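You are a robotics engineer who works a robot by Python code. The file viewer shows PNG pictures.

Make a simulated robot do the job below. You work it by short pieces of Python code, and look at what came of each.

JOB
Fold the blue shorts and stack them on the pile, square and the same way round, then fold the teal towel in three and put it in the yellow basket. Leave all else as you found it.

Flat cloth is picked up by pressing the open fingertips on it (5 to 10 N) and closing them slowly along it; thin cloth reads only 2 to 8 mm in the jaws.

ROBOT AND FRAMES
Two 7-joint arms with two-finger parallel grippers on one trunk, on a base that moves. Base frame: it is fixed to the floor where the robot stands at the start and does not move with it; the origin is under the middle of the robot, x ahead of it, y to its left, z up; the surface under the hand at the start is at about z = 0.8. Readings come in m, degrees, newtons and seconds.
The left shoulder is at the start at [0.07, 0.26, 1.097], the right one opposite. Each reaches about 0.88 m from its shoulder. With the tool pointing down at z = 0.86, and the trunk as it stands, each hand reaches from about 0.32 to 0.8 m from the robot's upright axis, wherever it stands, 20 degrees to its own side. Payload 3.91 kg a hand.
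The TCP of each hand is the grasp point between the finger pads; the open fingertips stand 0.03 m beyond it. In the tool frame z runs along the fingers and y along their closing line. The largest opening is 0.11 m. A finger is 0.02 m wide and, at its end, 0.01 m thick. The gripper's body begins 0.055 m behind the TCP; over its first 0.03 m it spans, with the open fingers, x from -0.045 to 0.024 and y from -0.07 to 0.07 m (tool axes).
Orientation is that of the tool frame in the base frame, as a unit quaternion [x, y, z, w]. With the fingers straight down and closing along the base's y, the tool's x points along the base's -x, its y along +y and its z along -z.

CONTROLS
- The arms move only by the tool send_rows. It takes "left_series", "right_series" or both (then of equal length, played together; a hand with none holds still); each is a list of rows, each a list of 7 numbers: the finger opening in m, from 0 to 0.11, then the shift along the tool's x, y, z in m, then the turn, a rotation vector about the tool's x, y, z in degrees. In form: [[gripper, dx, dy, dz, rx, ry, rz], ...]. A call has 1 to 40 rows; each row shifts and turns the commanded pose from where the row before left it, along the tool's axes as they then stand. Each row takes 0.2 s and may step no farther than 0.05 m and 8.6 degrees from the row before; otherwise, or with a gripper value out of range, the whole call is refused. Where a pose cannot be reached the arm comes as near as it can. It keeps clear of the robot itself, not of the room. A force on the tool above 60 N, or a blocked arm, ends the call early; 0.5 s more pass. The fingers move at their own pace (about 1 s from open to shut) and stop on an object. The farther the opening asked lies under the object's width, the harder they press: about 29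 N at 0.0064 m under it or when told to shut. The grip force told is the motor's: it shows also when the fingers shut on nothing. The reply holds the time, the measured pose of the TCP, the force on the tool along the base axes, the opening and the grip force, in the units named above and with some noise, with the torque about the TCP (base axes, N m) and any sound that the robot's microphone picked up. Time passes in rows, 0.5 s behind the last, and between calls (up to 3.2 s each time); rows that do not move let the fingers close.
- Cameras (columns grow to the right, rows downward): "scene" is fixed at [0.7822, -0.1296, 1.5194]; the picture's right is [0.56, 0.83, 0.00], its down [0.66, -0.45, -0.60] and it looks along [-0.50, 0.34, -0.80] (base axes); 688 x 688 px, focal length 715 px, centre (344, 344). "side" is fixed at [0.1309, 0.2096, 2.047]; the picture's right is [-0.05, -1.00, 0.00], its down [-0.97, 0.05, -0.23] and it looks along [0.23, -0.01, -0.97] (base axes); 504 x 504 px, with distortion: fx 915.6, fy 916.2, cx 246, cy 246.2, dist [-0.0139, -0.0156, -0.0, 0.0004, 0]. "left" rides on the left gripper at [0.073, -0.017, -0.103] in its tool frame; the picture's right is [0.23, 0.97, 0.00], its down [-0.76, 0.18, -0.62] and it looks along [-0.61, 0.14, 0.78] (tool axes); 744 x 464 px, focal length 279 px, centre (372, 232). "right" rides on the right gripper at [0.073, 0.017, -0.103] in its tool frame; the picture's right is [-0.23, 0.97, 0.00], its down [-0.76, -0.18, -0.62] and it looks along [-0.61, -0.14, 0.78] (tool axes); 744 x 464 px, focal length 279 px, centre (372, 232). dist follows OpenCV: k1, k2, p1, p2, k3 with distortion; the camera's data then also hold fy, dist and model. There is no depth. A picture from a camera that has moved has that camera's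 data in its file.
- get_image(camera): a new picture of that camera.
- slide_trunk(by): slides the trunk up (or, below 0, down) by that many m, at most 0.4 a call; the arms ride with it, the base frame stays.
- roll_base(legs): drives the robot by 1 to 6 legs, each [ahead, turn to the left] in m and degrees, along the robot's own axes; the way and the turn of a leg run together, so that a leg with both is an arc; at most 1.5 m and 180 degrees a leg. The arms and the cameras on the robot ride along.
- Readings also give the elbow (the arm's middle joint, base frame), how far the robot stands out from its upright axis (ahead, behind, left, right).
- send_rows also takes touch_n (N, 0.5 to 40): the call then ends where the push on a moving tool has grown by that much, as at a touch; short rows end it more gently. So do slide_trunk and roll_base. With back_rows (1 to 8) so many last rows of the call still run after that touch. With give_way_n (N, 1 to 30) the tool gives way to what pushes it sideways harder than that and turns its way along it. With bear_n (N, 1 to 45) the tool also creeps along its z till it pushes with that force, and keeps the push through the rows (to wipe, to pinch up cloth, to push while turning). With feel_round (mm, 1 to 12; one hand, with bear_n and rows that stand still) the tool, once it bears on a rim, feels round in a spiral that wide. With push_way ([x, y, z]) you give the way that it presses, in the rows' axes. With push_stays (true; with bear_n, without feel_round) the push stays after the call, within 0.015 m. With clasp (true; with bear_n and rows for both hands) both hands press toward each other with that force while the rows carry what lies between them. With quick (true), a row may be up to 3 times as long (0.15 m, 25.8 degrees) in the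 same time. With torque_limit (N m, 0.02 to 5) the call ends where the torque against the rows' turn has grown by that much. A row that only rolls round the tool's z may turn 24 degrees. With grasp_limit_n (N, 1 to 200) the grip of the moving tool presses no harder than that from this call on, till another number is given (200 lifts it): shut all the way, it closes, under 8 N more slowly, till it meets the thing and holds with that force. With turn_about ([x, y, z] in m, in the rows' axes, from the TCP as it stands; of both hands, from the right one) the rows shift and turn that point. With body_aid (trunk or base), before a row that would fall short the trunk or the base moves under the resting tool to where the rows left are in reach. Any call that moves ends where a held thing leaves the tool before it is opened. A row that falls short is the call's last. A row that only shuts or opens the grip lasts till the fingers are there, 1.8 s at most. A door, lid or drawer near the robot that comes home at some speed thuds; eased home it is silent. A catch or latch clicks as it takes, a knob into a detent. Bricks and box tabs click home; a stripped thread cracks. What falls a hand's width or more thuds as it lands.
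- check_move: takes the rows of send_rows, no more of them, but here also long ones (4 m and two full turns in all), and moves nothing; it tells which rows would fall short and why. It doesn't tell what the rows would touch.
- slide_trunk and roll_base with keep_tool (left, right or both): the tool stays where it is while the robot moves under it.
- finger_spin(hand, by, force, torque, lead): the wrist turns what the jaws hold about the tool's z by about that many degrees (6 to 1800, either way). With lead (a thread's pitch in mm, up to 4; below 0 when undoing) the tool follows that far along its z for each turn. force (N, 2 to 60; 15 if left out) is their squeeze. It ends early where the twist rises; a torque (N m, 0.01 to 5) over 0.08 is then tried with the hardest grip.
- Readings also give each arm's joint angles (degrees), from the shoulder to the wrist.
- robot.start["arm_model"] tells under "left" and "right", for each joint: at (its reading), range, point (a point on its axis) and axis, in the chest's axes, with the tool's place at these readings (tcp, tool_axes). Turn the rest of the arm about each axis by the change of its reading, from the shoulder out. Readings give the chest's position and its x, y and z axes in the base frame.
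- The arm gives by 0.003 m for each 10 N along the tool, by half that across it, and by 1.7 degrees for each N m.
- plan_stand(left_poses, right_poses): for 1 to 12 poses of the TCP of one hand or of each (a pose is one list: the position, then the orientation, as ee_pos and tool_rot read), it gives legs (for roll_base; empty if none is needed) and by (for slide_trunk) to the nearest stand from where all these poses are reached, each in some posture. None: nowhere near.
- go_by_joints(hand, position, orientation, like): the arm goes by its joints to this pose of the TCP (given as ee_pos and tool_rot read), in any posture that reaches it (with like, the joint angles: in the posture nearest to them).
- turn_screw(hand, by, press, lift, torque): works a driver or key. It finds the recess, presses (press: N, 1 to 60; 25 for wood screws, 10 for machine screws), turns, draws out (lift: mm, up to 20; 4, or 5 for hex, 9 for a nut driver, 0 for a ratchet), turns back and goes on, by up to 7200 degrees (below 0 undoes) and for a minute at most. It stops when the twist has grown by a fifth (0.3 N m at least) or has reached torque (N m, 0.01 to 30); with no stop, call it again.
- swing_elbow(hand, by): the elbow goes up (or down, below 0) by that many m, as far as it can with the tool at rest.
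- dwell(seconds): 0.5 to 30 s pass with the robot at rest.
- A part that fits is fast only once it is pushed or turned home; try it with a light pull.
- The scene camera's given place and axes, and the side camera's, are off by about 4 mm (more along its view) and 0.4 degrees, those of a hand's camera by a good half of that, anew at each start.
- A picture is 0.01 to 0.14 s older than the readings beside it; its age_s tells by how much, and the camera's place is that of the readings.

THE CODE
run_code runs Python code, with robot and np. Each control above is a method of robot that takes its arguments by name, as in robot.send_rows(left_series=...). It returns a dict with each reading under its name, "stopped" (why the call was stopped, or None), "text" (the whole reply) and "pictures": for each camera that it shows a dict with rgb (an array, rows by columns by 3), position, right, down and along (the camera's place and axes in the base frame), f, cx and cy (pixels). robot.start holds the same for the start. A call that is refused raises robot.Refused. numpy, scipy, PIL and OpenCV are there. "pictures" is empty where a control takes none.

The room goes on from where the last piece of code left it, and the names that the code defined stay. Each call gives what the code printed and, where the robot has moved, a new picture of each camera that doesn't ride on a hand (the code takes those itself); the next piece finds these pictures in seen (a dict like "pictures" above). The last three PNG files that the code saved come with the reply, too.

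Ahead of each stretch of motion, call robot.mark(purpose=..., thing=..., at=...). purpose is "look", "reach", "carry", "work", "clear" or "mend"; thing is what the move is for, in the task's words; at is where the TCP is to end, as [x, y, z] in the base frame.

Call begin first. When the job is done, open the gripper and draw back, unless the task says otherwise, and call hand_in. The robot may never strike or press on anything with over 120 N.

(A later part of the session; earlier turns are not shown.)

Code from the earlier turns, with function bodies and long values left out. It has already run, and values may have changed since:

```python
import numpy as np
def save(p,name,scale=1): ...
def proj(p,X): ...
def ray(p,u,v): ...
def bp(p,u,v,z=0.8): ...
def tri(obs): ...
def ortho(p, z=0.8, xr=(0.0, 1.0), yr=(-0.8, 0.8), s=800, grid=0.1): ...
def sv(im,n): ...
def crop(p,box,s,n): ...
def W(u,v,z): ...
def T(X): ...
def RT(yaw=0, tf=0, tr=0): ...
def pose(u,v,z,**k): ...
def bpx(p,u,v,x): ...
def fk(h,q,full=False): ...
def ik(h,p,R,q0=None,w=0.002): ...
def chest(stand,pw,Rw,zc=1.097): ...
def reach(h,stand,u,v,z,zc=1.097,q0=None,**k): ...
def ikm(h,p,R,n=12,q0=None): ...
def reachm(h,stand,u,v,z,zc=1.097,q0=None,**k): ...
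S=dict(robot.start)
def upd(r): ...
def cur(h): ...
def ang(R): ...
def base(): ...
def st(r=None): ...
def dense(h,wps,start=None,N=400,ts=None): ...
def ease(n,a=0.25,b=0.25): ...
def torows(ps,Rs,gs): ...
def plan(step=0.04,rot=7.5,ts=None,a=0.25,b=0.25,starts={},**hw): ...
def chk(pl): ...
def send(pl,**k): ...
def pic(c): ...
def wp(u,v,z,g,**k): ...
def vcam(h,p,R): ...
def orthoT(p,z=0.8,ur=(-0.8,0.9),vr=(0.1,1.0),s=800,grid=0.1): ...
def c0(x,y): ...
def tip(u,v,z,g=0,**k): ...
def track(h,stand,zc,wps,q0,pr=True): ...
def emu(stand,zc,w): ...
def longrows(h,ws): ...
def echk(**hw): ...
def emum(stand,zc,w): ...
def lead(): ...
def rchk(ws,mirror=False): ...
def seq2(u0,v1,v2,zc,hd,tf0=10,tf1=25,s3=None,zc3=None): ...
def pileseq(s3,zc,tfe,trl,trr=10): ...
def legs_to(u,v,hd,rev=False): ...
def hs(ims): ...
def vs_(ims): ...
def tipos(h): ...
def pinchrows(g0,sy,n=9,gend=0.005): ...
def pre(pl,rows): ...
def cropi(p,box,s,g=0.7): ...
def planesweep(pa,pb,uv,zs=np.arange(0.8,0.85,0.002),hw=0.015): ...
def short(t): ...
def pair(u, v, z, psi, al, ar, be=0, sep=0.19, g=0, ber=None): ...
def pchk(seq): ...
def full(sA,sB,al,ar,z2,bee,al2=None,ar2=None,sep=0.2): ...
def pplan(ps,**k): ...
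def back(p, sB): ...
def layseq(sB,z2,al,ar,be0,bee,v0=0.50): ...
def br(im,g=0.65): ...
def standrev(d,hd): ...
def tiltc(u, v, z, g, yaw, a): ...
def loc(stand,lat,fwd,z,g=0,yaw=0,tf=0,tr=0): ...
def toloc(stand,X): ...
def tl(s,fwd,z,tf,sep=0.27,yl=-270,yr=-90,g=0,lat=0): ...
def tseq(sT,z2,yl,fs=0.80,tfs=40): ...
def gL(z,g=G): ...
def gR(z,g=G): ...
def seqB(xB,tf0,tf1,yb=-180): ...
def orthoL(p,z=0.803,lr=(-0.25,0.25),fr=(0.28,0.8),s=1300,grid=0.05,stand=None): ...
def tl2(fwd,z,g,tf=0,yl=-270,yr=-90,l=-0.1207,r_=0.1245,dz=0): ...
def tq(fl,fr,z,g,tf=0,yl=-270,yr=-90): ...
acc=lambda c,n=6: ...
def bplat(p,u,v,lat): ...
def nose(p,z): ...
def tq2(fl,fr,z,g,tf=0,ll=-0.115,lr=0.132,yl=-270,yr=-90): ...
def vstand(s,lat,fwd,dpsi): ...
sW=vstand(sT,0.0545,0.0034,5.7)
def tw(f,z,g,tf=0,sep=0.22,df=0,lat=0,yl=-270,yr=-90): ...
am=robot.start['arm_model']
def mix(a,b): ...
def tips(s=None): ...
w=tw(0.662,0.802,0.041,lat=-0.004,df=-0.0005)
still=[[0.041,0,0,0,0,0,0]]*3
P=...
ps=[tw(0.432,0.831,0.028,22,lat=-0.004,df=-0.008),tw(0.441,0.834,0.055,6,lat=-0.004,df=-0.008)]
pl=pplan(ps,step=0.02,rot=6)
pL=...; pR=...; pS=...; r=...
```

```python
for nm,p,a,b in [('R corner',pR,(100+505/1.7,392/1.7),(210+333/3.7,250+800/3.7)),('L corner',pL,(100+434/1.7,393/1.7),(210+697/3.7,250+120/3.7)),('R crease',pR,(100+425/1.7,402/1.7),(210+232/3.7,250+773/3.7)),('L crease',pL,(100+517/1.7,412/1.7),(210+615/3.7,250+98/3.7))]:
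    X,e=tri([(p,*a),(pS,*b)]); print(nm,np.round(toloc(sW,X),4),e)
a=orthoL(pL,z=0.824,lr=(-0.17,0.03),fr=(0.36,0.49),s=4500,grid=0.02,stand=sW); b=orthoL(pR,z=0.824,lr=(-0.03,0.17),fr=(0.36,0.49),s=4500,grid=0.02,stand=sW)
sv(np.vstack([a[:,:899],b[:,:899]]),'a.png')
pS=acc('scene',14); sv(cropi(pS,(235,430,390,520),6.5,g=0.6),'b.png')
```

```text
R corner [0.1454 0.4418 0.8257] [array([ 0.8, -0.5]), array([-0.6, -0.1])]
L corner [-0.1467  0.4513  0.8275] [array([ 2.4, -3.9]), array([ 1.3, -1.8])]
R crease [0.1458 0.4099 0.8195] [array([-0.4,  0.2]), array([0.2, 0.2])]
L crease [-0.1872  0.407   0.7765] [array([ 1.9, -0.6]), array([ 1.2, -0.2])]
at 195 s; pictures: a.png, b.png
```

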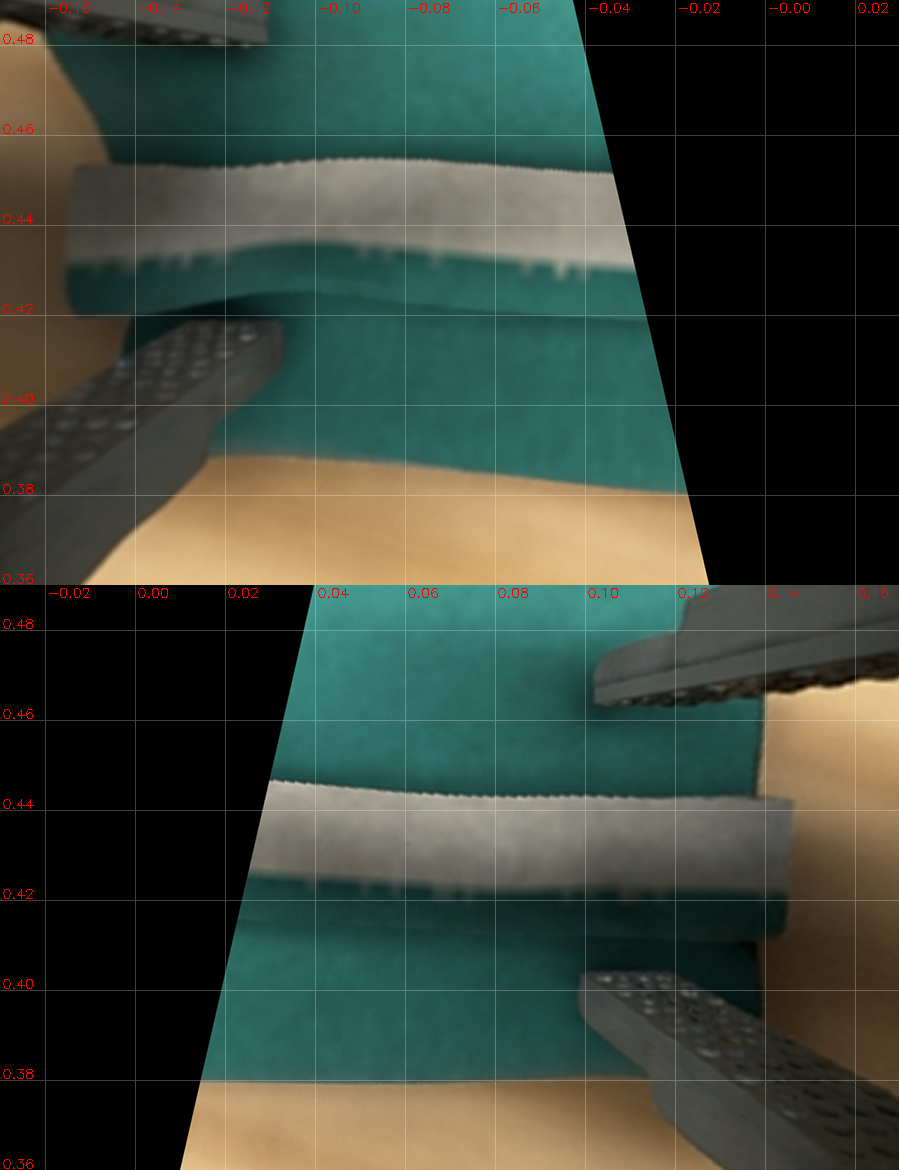

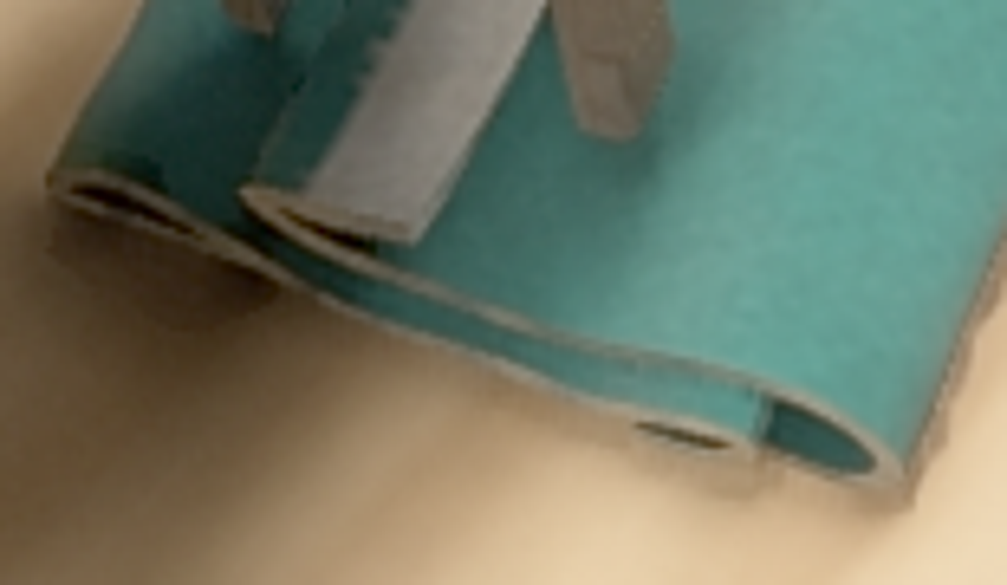

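```python
def farc(xr,z,g,tf,dx=0.012,lat=-0.004,sep=0.22):
    a=np.radians(tf); f=xr-g/2*np.cos(a); zz=z-g/2*np.sin(a)
    return tw(f+dx/2,zz,g,tf,sep=sep,lat=lat,df=-dx/2)
Q=[(0.456,0.823,0.046,-8),(0.447,0.8165,0.04,-15),(0.438,0.816,0.04,-15),(0.432,0.823,0.04,-15),(0.422,0.831,0.04,-15),(0.410,0.830,0.04,-13),(0.397,0.822,0.04,-9),(0.384,0.8185,0.04,-5)]
ps=[farc(*q) for q in Q]
pl=pplan(ps,ts=[0,2,3.5,4.7,5.9,7.3,8.6,10,11.5],step=0.012,rot=5,a=0.1,b=0.1)
r=chk(pl)
if 'every row' in r['text']:
    robot.mark(purpose='work',thing='teal towel',at=list(ps[-1][0][0]))
    r=send(pl); print(r['stopped']); tips()
    pL=acc('left',3); pR=acc('right',3); pS=acc('scene',8); pD=acc('side',6)
    sv(np.vstack([cropi(pL,(100,0,650,300),1.7),cropi(pR,(100,0,650,300),1.7)]),'a.png')
    sv(orthoL(pD,z=0.812,lr=(-0.2,0.2),fr=(0.30,0.60),s=2400,grid=0.02,stand=sW),'b.png')
    sv(cropi(pS,(190,250,470,530),3.5,g=0.7),'c.png')
```

```text
18 rows: every row is in reach
None
left [-0.1141  0.3757  0.8202] w 0.041 F [-0.2, 0.3, 0.4]
right [0.1058 0.3641 0.8202] w 0.0389 F [0.0, 0.4, -0.2]
at 199 s; pictures: scene, side, a.png, b.png, c.png
```

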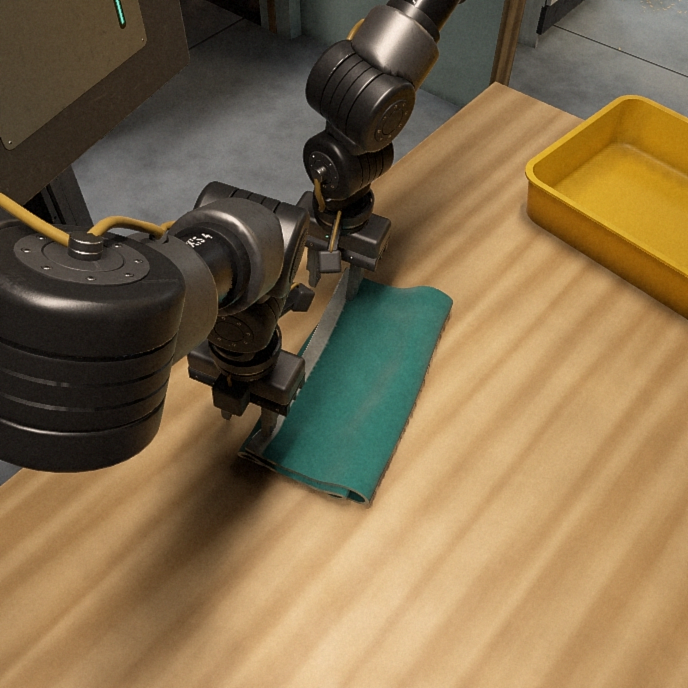

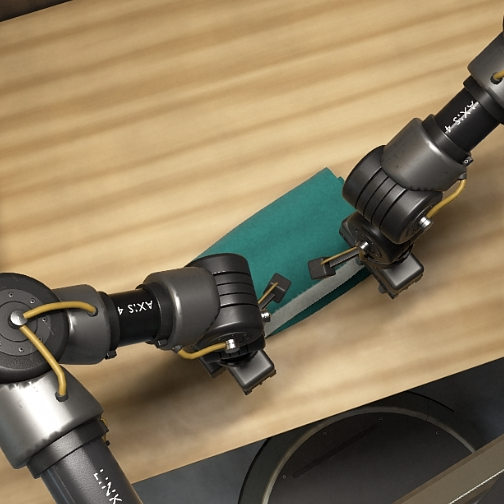

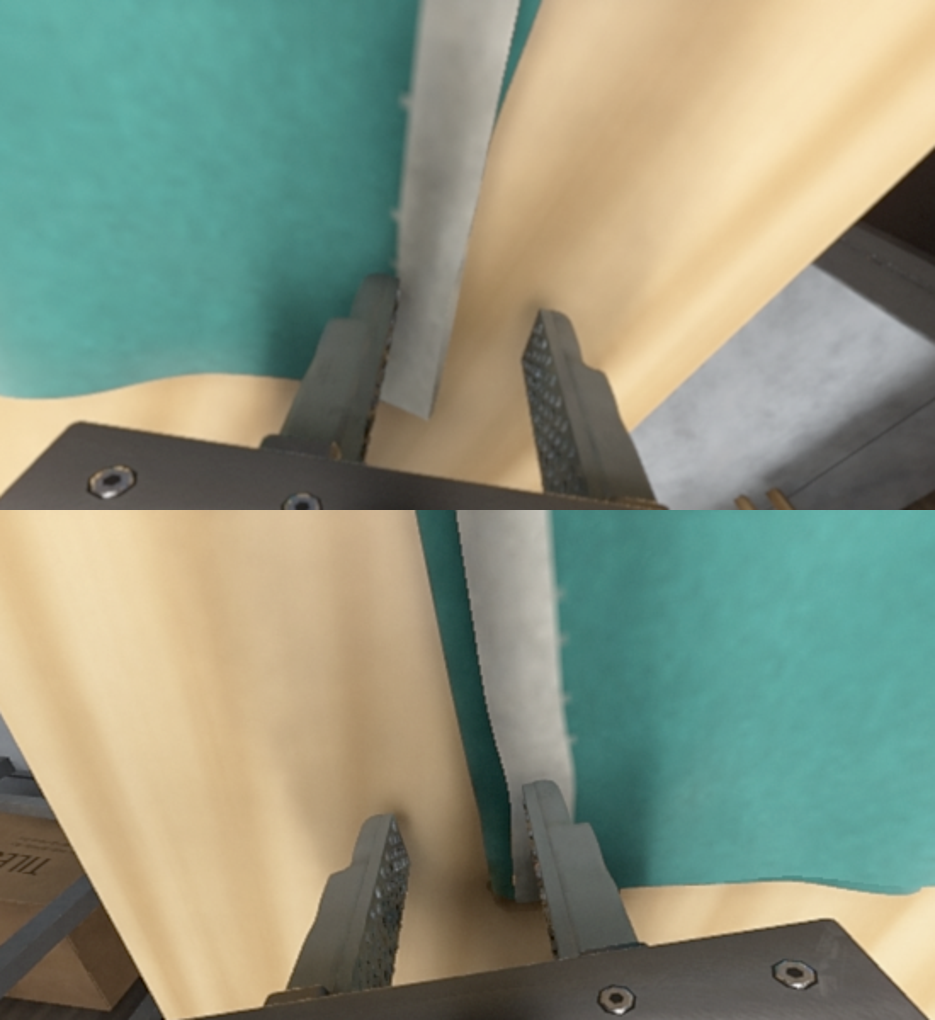

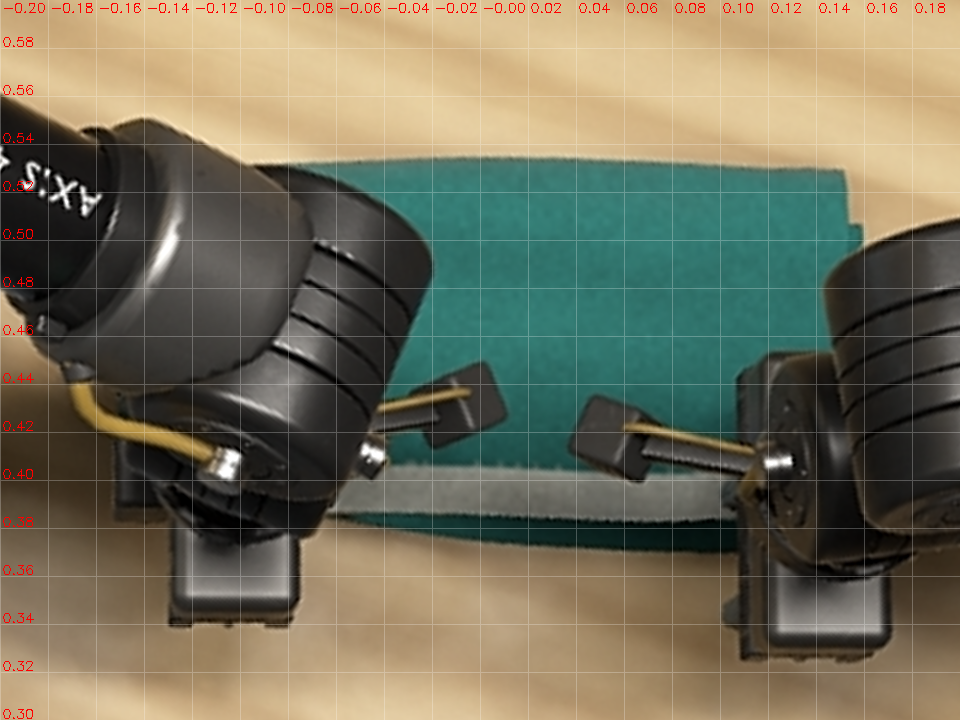

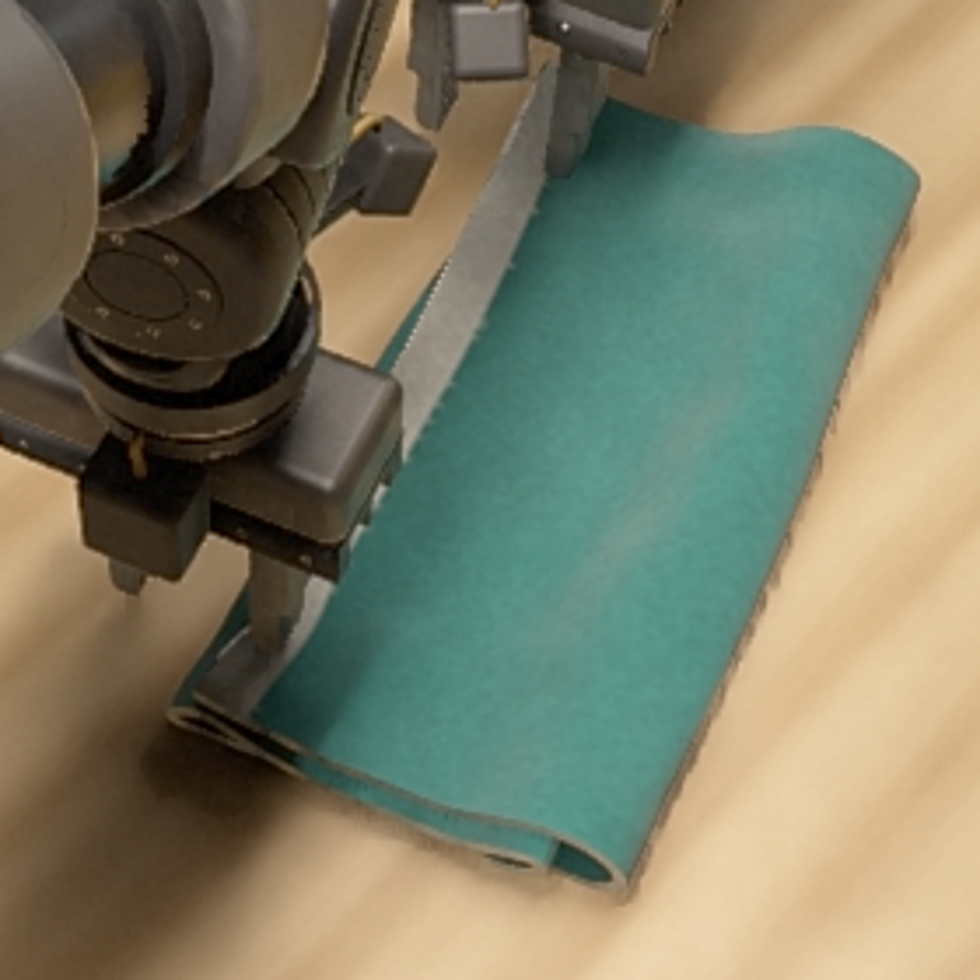

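```python
print(am['left']['range']); print(am['right']['range']); print(S['left_joint angles'],S['right_joint angles'])
print([k for k in S.keys()])
def bq(z,g,du=0,dv=0,psi=84,sep=0.21,c=(-0.535,0.61),tf=0):
    s=(c[0]+du,c[1]+dv,psi)
    return (loc(s,-sep/2,0,z,g,-270,tf),loc(s,sep/2,0,z,g,-90,tf))
zc=S['chest position'][2]; b0=base()
for hd,d in [(45,0.2),(50,0.22),(55,0.25),(60,0.28)]:
    sB=(b0[0]-d*np.sin(np.radians(hd)),b0[1]+d*np.cos(np.radians(hd)),hd)
    seq=[(b0,zc,tw(0.453,0.81,0.09,sep=0.21)),(b0,zc,tw(0.47,0.93,0,sep=0.21)),(sB,zc,bq(0.93,0)),(sB,zc,bq(0.812,0)),(sB,zc,bq(0.95,0.09))]
    print(np.round(sB,3),pchk(seq))
print(S['text'][-900:] if 'text' in S else '')
```

```text
[[-66.0, 170.0], [-23.0, 147.0], [-147.0, 147.0], [2.0, 144.0], [-84.0, 84.0], [-115.0, 115.0], [-172.0, 172.0]]
[[-66.0, 170.0], [-23.0, 147.0], [-147.0, 147.0], [2.0, 144.0], [-84.0, 84.0], [-115.0, 115.0], [-172.0, 172.0]]
[96.3, 8.7, -122.7, 120.1, -57.2, -4.6, -67.6] [95.6, 12.4, -121.8, 120.1, -59.9, -5.0, -82.1]
['stopped', 'text', 'clock', 'left_ee_pos', 'left_tool_rot', 'left_ft_force', 'left_wrist_torque', 'left_width', 'left_grip_force', 'left_joint angles', 'left_elbow', 'right_ee_pos', 'right_tool_rot', 'right_ft_force', 'right_wrist_torque', 'right_width', 'right_grip_force', 'right_joint angles', 'right_elbow', 'trunk travel left (down, up)', 'robot x, y, heading', 'stands out', 'chest position', 'chest axes', 'pictures', 'arm_model', "right joints allow a turn about the tool's z of", "left joints allow a turn about the tool's z of", 'left_mean force', 'right_mean force']
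[-0.105  0.112 45.   ] right hand would fall short: row 3, 4, 5 (row 3: joint 3 at its end ; short by 0.024 m and 3.0 degrees
[-0.132  0.112 50.   ] every row is in reach
[-0.168  0.114 55.   ] every row is in reach
[-0.206  0.11  60.   ] left hand would fall short: row 3, 4, 5 (row 3: joint 2, 5 at its end ; short by 0.03 m and 2.0 degrees

left_ft_force: [-0.2, 0.3, 0.4]
left_wrist_torque: [-0.01, -0.05, 0.01]
left_width: 0.041
left_grip_force: 0.0
left_joint angles: [96.3, 8.7, -122.7, 120.1, -57.2, -4.6, -67.6]
left_elbow: [0.243, 0.422, 1.239]
right_ee_pos: [0.3739, 0.024, 0.8501]
right_tool_rot: [0.475, 0.879, -0.039, -0.019]
right_ft_force: [0.0, 0.4, -0.2]
right_wrist_torque: [-0.05, 0.01, 0.01]
right_width: 0.0389
right_grip_force: 0.2
right_joint angles: [95.6, 12.4, -121.8, 120.1, -59.9, -5.0, -82.1]
right_elbow: [0.522, -0.117, 1.234]
left joints allow a turn about the tool's z of: [100.0, -240.0]
right joints allow a turn about the tool's z of: [250.0, -90.0]
trunk travel left (down, up): [-0.726, 0.214]
robot x, y, heading: [-0.0187, -0.043, 27.7]
stands out: [0.51, 0.28, 0.37, 0.39]
chest position: [-0.018, -0.0442, 1.2138]
chest axes: [[0.8857, 0.4643, -0.0002], [-0.4643, 0.8857, 0.0001], [0.0002, 0.0, 1.0]]
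at 199 s; pictures: scene, side
```

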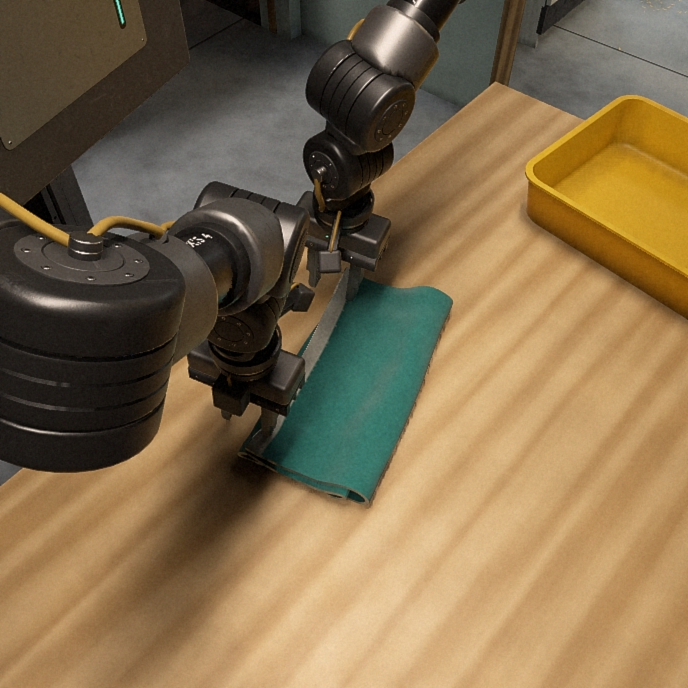

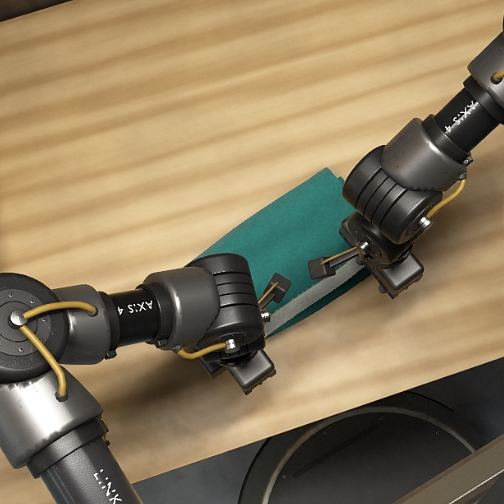

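```python
w1=(farc(0.371,0.8185,0.04,-3)[0],farc(0.381,0.8195,0.04,-3)[1])
w2=tw(0.372,0.846,0.05,0,lat=-0.004,sep=0.218,df=-0.001)
w3=tw(0.42,0.858,0.075,1,lat=-0.004,sep=0.214,df=-0.002)
w4=tw(0.451,0.842,0.09,2,lat=-0.004,sep=0.21,df=-0.002)
pl=pplan([w1,w2,w3,w4],ts=[0,2.2,4.6,7,9],step=0.025,rot=6,a=0.1,b=0.2)
r=chk(pl)
if 'every row' in r['text']:
    robot.mark(purpose='reach',thing='teal towel',at=list(w4[0][0]))
    r=send(pl); print(r['stopped']); tips()
    pL=acc('left',3); pR=acc('right',3); pS=acc('scene',8); pD=acc('side',6)
    a=orthoL(pL,z=0.814,lr=(-0.19,0.03),fr=(0.35,0.56),s=2500,grid=0.02,stand=sW); b=orthoL(pR,z=0.814,lr=(-0.03,0.19),fr=(0.35,0.56),s=2500,grid=0.02,stand=sW)
    sv(hs([a,b]),'a.png')
    sv(orthoL(pD,z=0.812,lr=(-0.2,0.2),fr=(0.30,0.60),s=2400,grid=0.02,stand=sW),'b.png')
    sv(cropi(pS,(190,250,470,530),3.5,g=0.7),'c.png')
```

```text
10 rows: every row is in reach
None
left [-0.1097  0.4523  0.8421] w 0.09 F [-0.2, 0.2, 0.2]
right [0.1014 0.4489 0.8417] w 0.09 F [0.0, 0.1, -0.3]
at 202 s; pictures: scene, side, a.png, b.png, c.png
```

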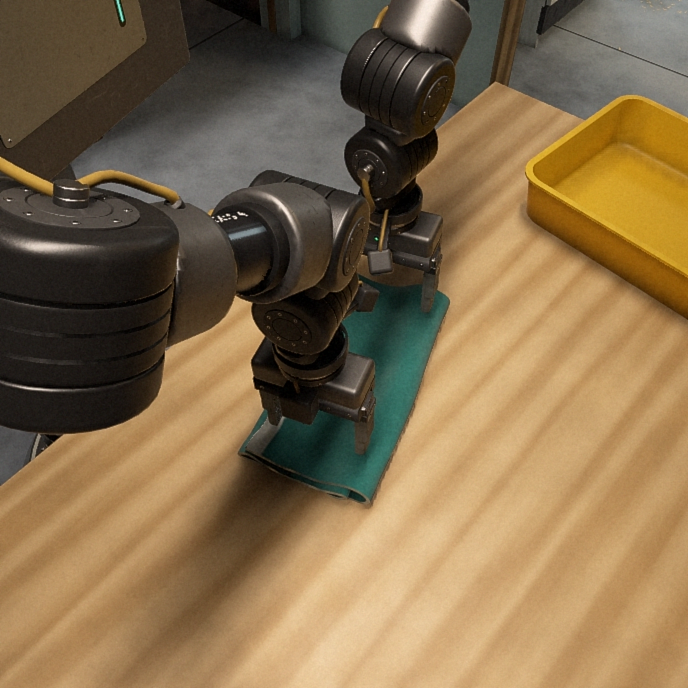

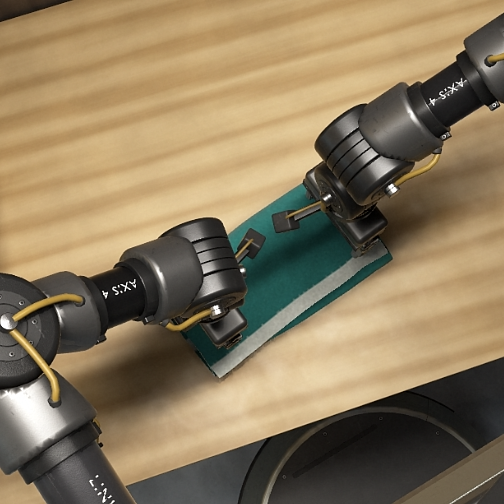

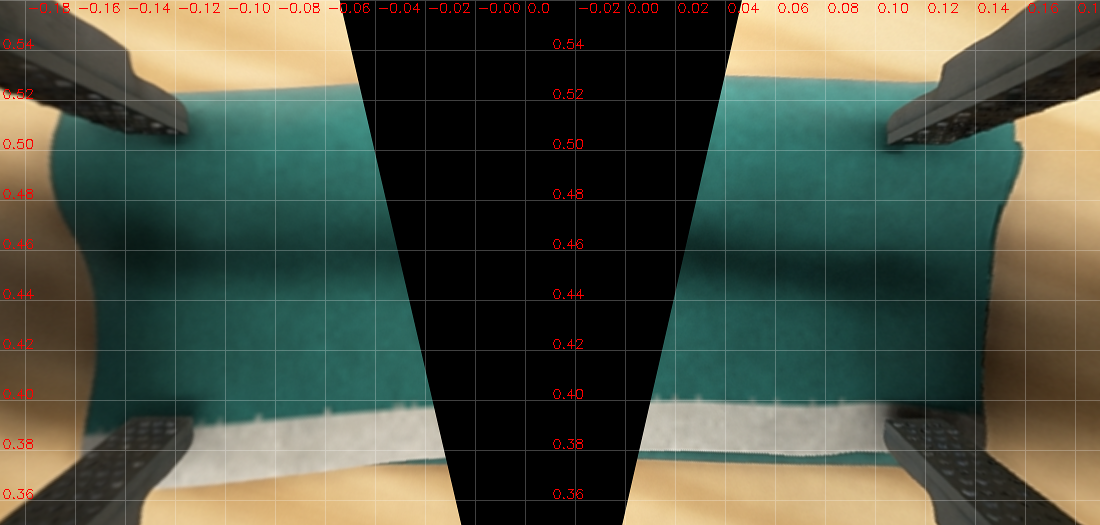

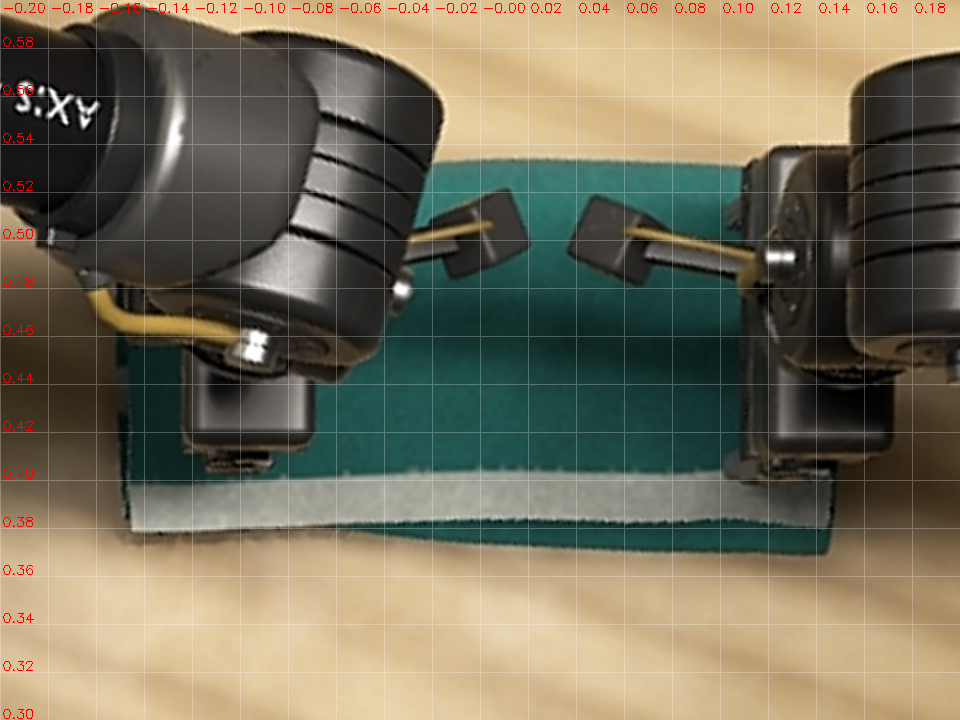

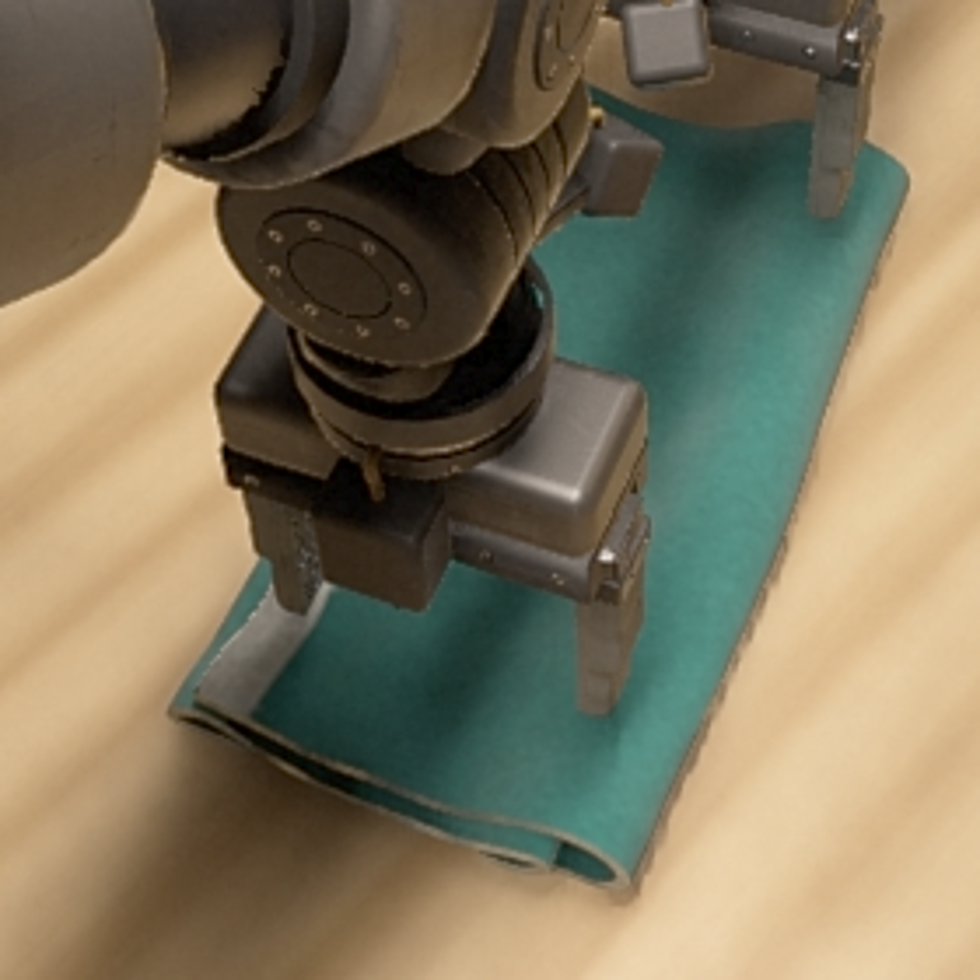

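```python
w0=tw(0.438,0.83,0.072,0.7,lat=-0.004,sep=0.21,df=-0.0005)
w=tw(0.432,0.8105,0.068,0,lat=-0.004,sep=0.21,df=0)
pl=pplan([w0,w],step=0.012)
robot.mark(purpose='reach',thing='teal towel',at=list(w[0][0]))
r=send(pl); tips(); print(S['left_wrist_torque'],S['right_wrist_torque'])
still=[[0.068,0,0,0,0,0,0]]*3
rows=still+pinchrows(0.068,0,9,gend=0.012)
r=send({'left_series':rows,'right_series':rows},bear_n=8); print(r['stopped']); tips(); print(S['left_wrist_torque'],S['right_wrist_torque'],S['left_grip_force'],S['right_grip_force'])
pL=acc('left',3); pR=acc('right',3); pS=acc('scene',8); pD=acc('side',6)
sv(np.vstack([cropi(pL,(100,0,650,300),1.7),cropi(pR,(100,0,650,300),1.7)]),'a.png')
sv(orthoL(pD,z=0.812,lr=(-0.2,0.2),fr=(0.30,0.60),s=2400,grid=0.02,stand=sW),'b.png')
sv(cropi(pS,(190,250,470,530),3.5,g=0.7),'c.png')
```

```text
left [-0.1083  0.4324  0.8118] w 0.0667 F [-0.7, -0.3, 3.2]
right [0.1003 0.4326 0.8123] w 0.0672 F [0.3, 0.9, 3.2]
[0.0, 0.02, 0.02] [-0.02, -0.07, 0.02]
None
left [-0.1079  0.4316  0.8088] w 0.0154 F [-0.4, -1.7, 7.9]
right [0.0991 0.4315 0.8101] w 0.0139 F [-0.6, 0.8, 7.6]
[-0.01, 0.0, 0.02] [0.03, 0.02, 0.05] 26.5 28.2
at 208 s; pictures: scene, side, a.png, b.png, c.png
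```

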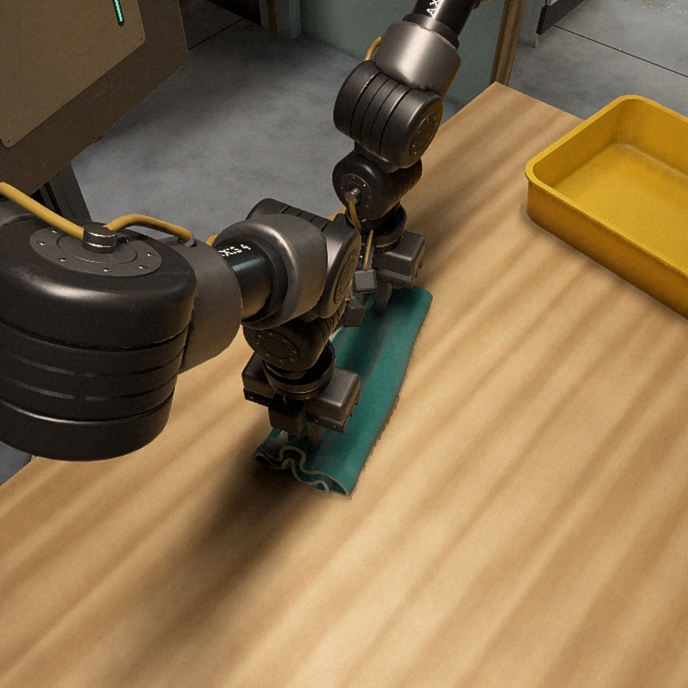

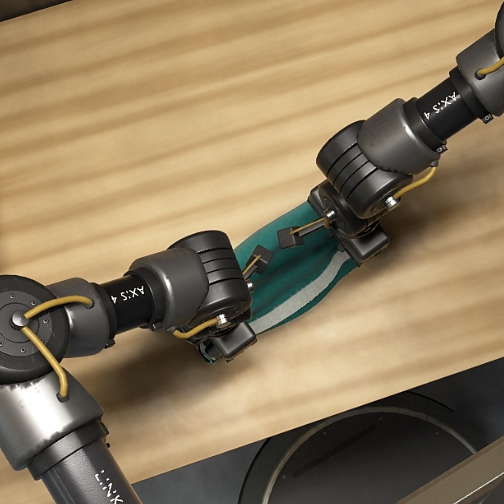

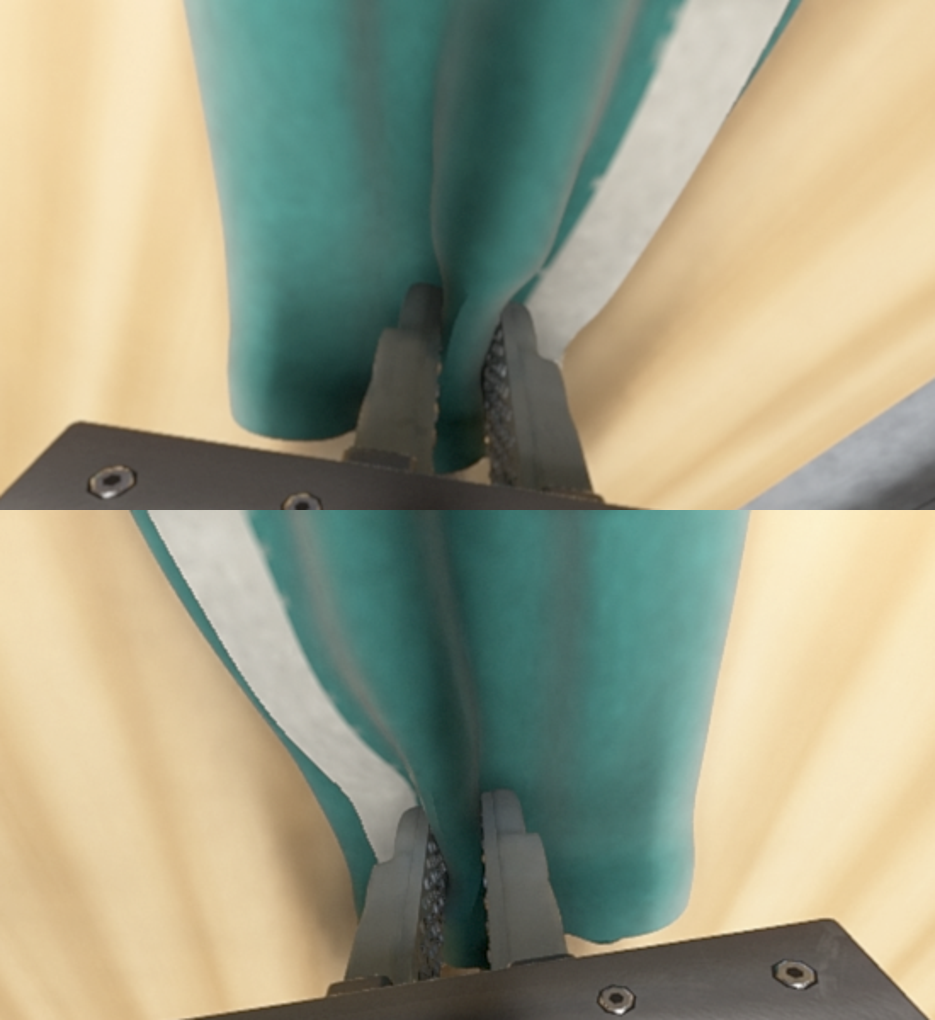

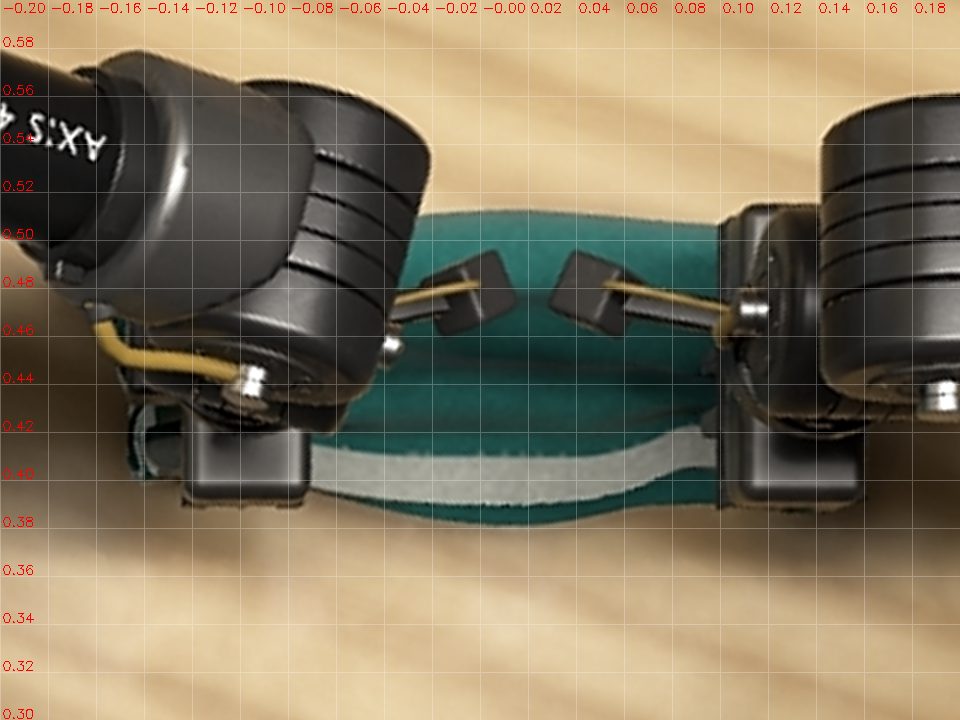

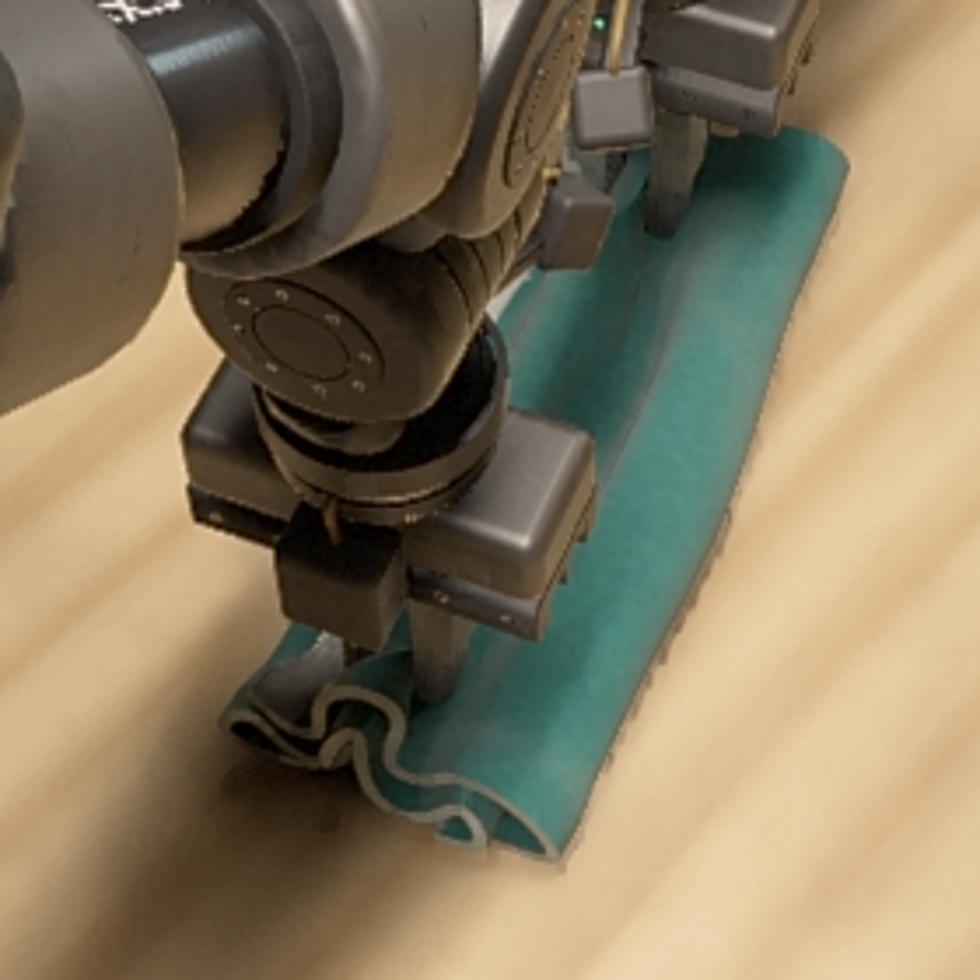

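```python
sv(cropi(acc('scene',12),(240,420,370,510),7.5,g=0.55),'a.png')
zc=S['chest position'][2]; b0=base()
def bq(z,g,f=0,l=0,psi=84,sep=0.207,c=(-0.535,0.61),tf=0):
    s=(c[0],c[1],psi)
    return (loc(s,l-sep/2,f,z,g,-270,tf),loc(s,l+sep/2,f,z,g,-90,tf))
for hd,d in [(46,0.21),(48,0.21),(50,0.20),(50,0.22),(52,0.23),(54,0.24)]:
    sB=(b0[0]-d*np.sin(np.radians(hd)),b0[1]+d*np.cos(np.radians(hd)),hd)
    seq=[(b0,zc,tw(0.45,0.90,0,sep=0.207)),(sB,zc,bq(0.965,0,0.0)),(sB,zc,bq(0.965,0,0.02,0.015)),(sB,zc,bq(0.965,0,0.02,-0.015)),(sB,zc,bq(0.86,0,0.03,0.015)),(sB,zc,bq(0.86,0,0.03,-0.015)),(sB,zc,bq(0.812,0,-0.03,0.015)),(sB,zc,bq(0.812,0,-0.03,-0.015))]
    print(np.round(sB,3),pchk(seq))
```

```text
[-0.115  0.116 46.   ] right hand would fall short: row 2, 3, 4, 5, 6, 7 (row 2: joint 3 at its end ; short by 0.011 m and 1.0 degrees
[-0.12   0.111 48.   ] right hand would fall short: row 3, 4, 5, 6, 7 (row 3: joint 3, 7 at its end ; short by 0.025 m and 0.0 degrees
[-0.117  0.099 50.   ] right hand would fall short: row 3, 4, 5, 6, 7 (row 3: joint 3, 7 at its end ; short by 0.026 m and 0.0 degrees
[-0.132  0.112 50.   ] right hand would fall short: row 3, 5 (row 3: joint 3, 7 at its end ; short by 0.006 m and 0.0 degrees
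[-0.145  0.112 52.   ] every row is in reach
[-0.158  0.111 54.   ] left hand would fall short: row 3, 5, 7 (row 3: joint 2 at its end ; short by 0.004 m and 0.0 degrees
at 208 s; pictures: scene, side, a.png
```

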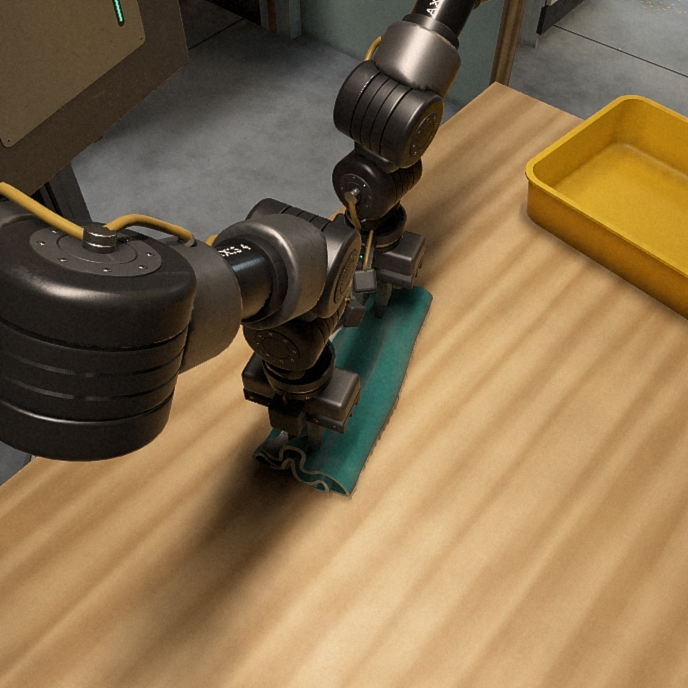

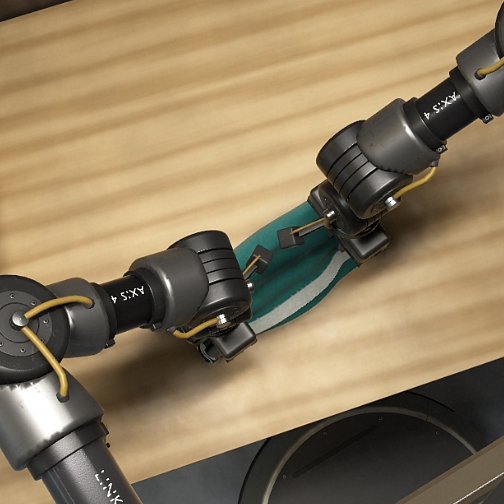

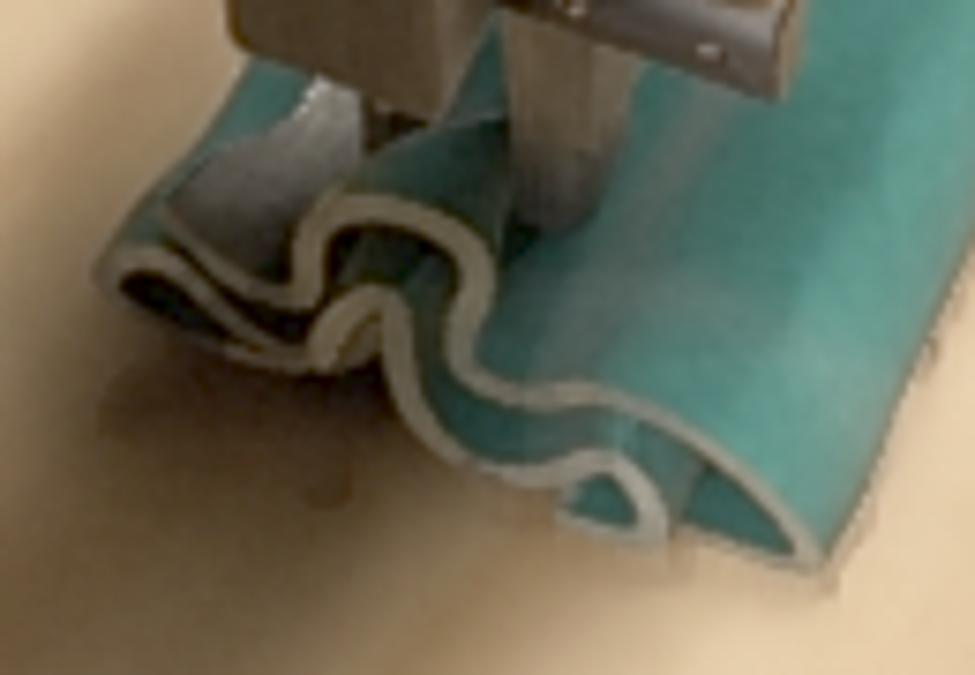

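```python
hd,d=52,0.23
sB=(b0[0]-d*np.sin(np.radians(hd)),b0[1]+d*np.cos(np.radians(hd)),hd)
def cq(u,v,psi,z,g=0,sep=0.207,tf=0):
    s=(u,v,psi); return (loc(s,-sep/2,0,z,g,-270,tf),loc(s,sep/2,0,z,g,-90,tf))
def mid(p): return T(sum(w[0]+0.03*w[1].as_matrix()[:,2] for w in p)/2)
fin=[emu(sB,zc,w) for w in bq(0.965,0,0.0)]
c1=mid(fin); psi1=84-hd+b0[2]
c0=mid(tw(0.4316,0.81,0,lat=-0.0044)); psi0=sW[2]
print(c0,c1,psi0,psi1)
ps=[]
for s,z in [(0.02,0.845),(0.12,0.895),(0.35,0.938),(0.65,0.96),(1,0.965)]:
    c=c0+(c1-c0)*s; ps.append(cq(c[0],c[1],psi0+(psi1-psi0)*s,z))
pl=pplan(ps,step=0.03,rot=5)
r=chk(pl)
if 'every row' in r['text']:
    robot.mark(purpose='carry',thing='teal towel',at=list(ps[-1][0][0]))
    r=send(pl); st(r)
    pL=acc('left',3); pR=acc('right',3); pS=acc('scene',8)
    sv(np.vstack([cropi(pL,(0,0,744,400),1.3),cropi(pR,(0,0,744,400),1.3)]),'a.png')
    sv(cropi(pS,(250,200,688,688),2,g=0.7),'c.png')
```

```text
[-0.04651024  0.39478784  0.81      ] [0.05760545 0.60261264 0.965     ] 17.7 44.0
15 rows: every row is in reach
stopped: None
left [-0.0163  0.5314  0.9907] {'tf': -0.4, 'tr': -0.2, 'yaw': 133.8} w 0.0146 gf 24.9 F [0.0, -0.2, -0.2] q [107.6, -16.7, -119.1, 61.2, -67.7, 31.2, -68.5]
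right [0.1332 0.676  0.9914] {'tf': -0.2, 'tr': 0.3, 'yaw': -46.1} w 0.0127 gf 24.4 F [-0.7, 0.3, -0.5] q [109.1, 9.9, -137.8, 59.0, -59.6, 38.0, -160.5]
base [ 0.0363 -0.0297 12.    ] chest z 1.2159 t 211.5
at 213 s; pictures: scene, side, a.png, c.png
```

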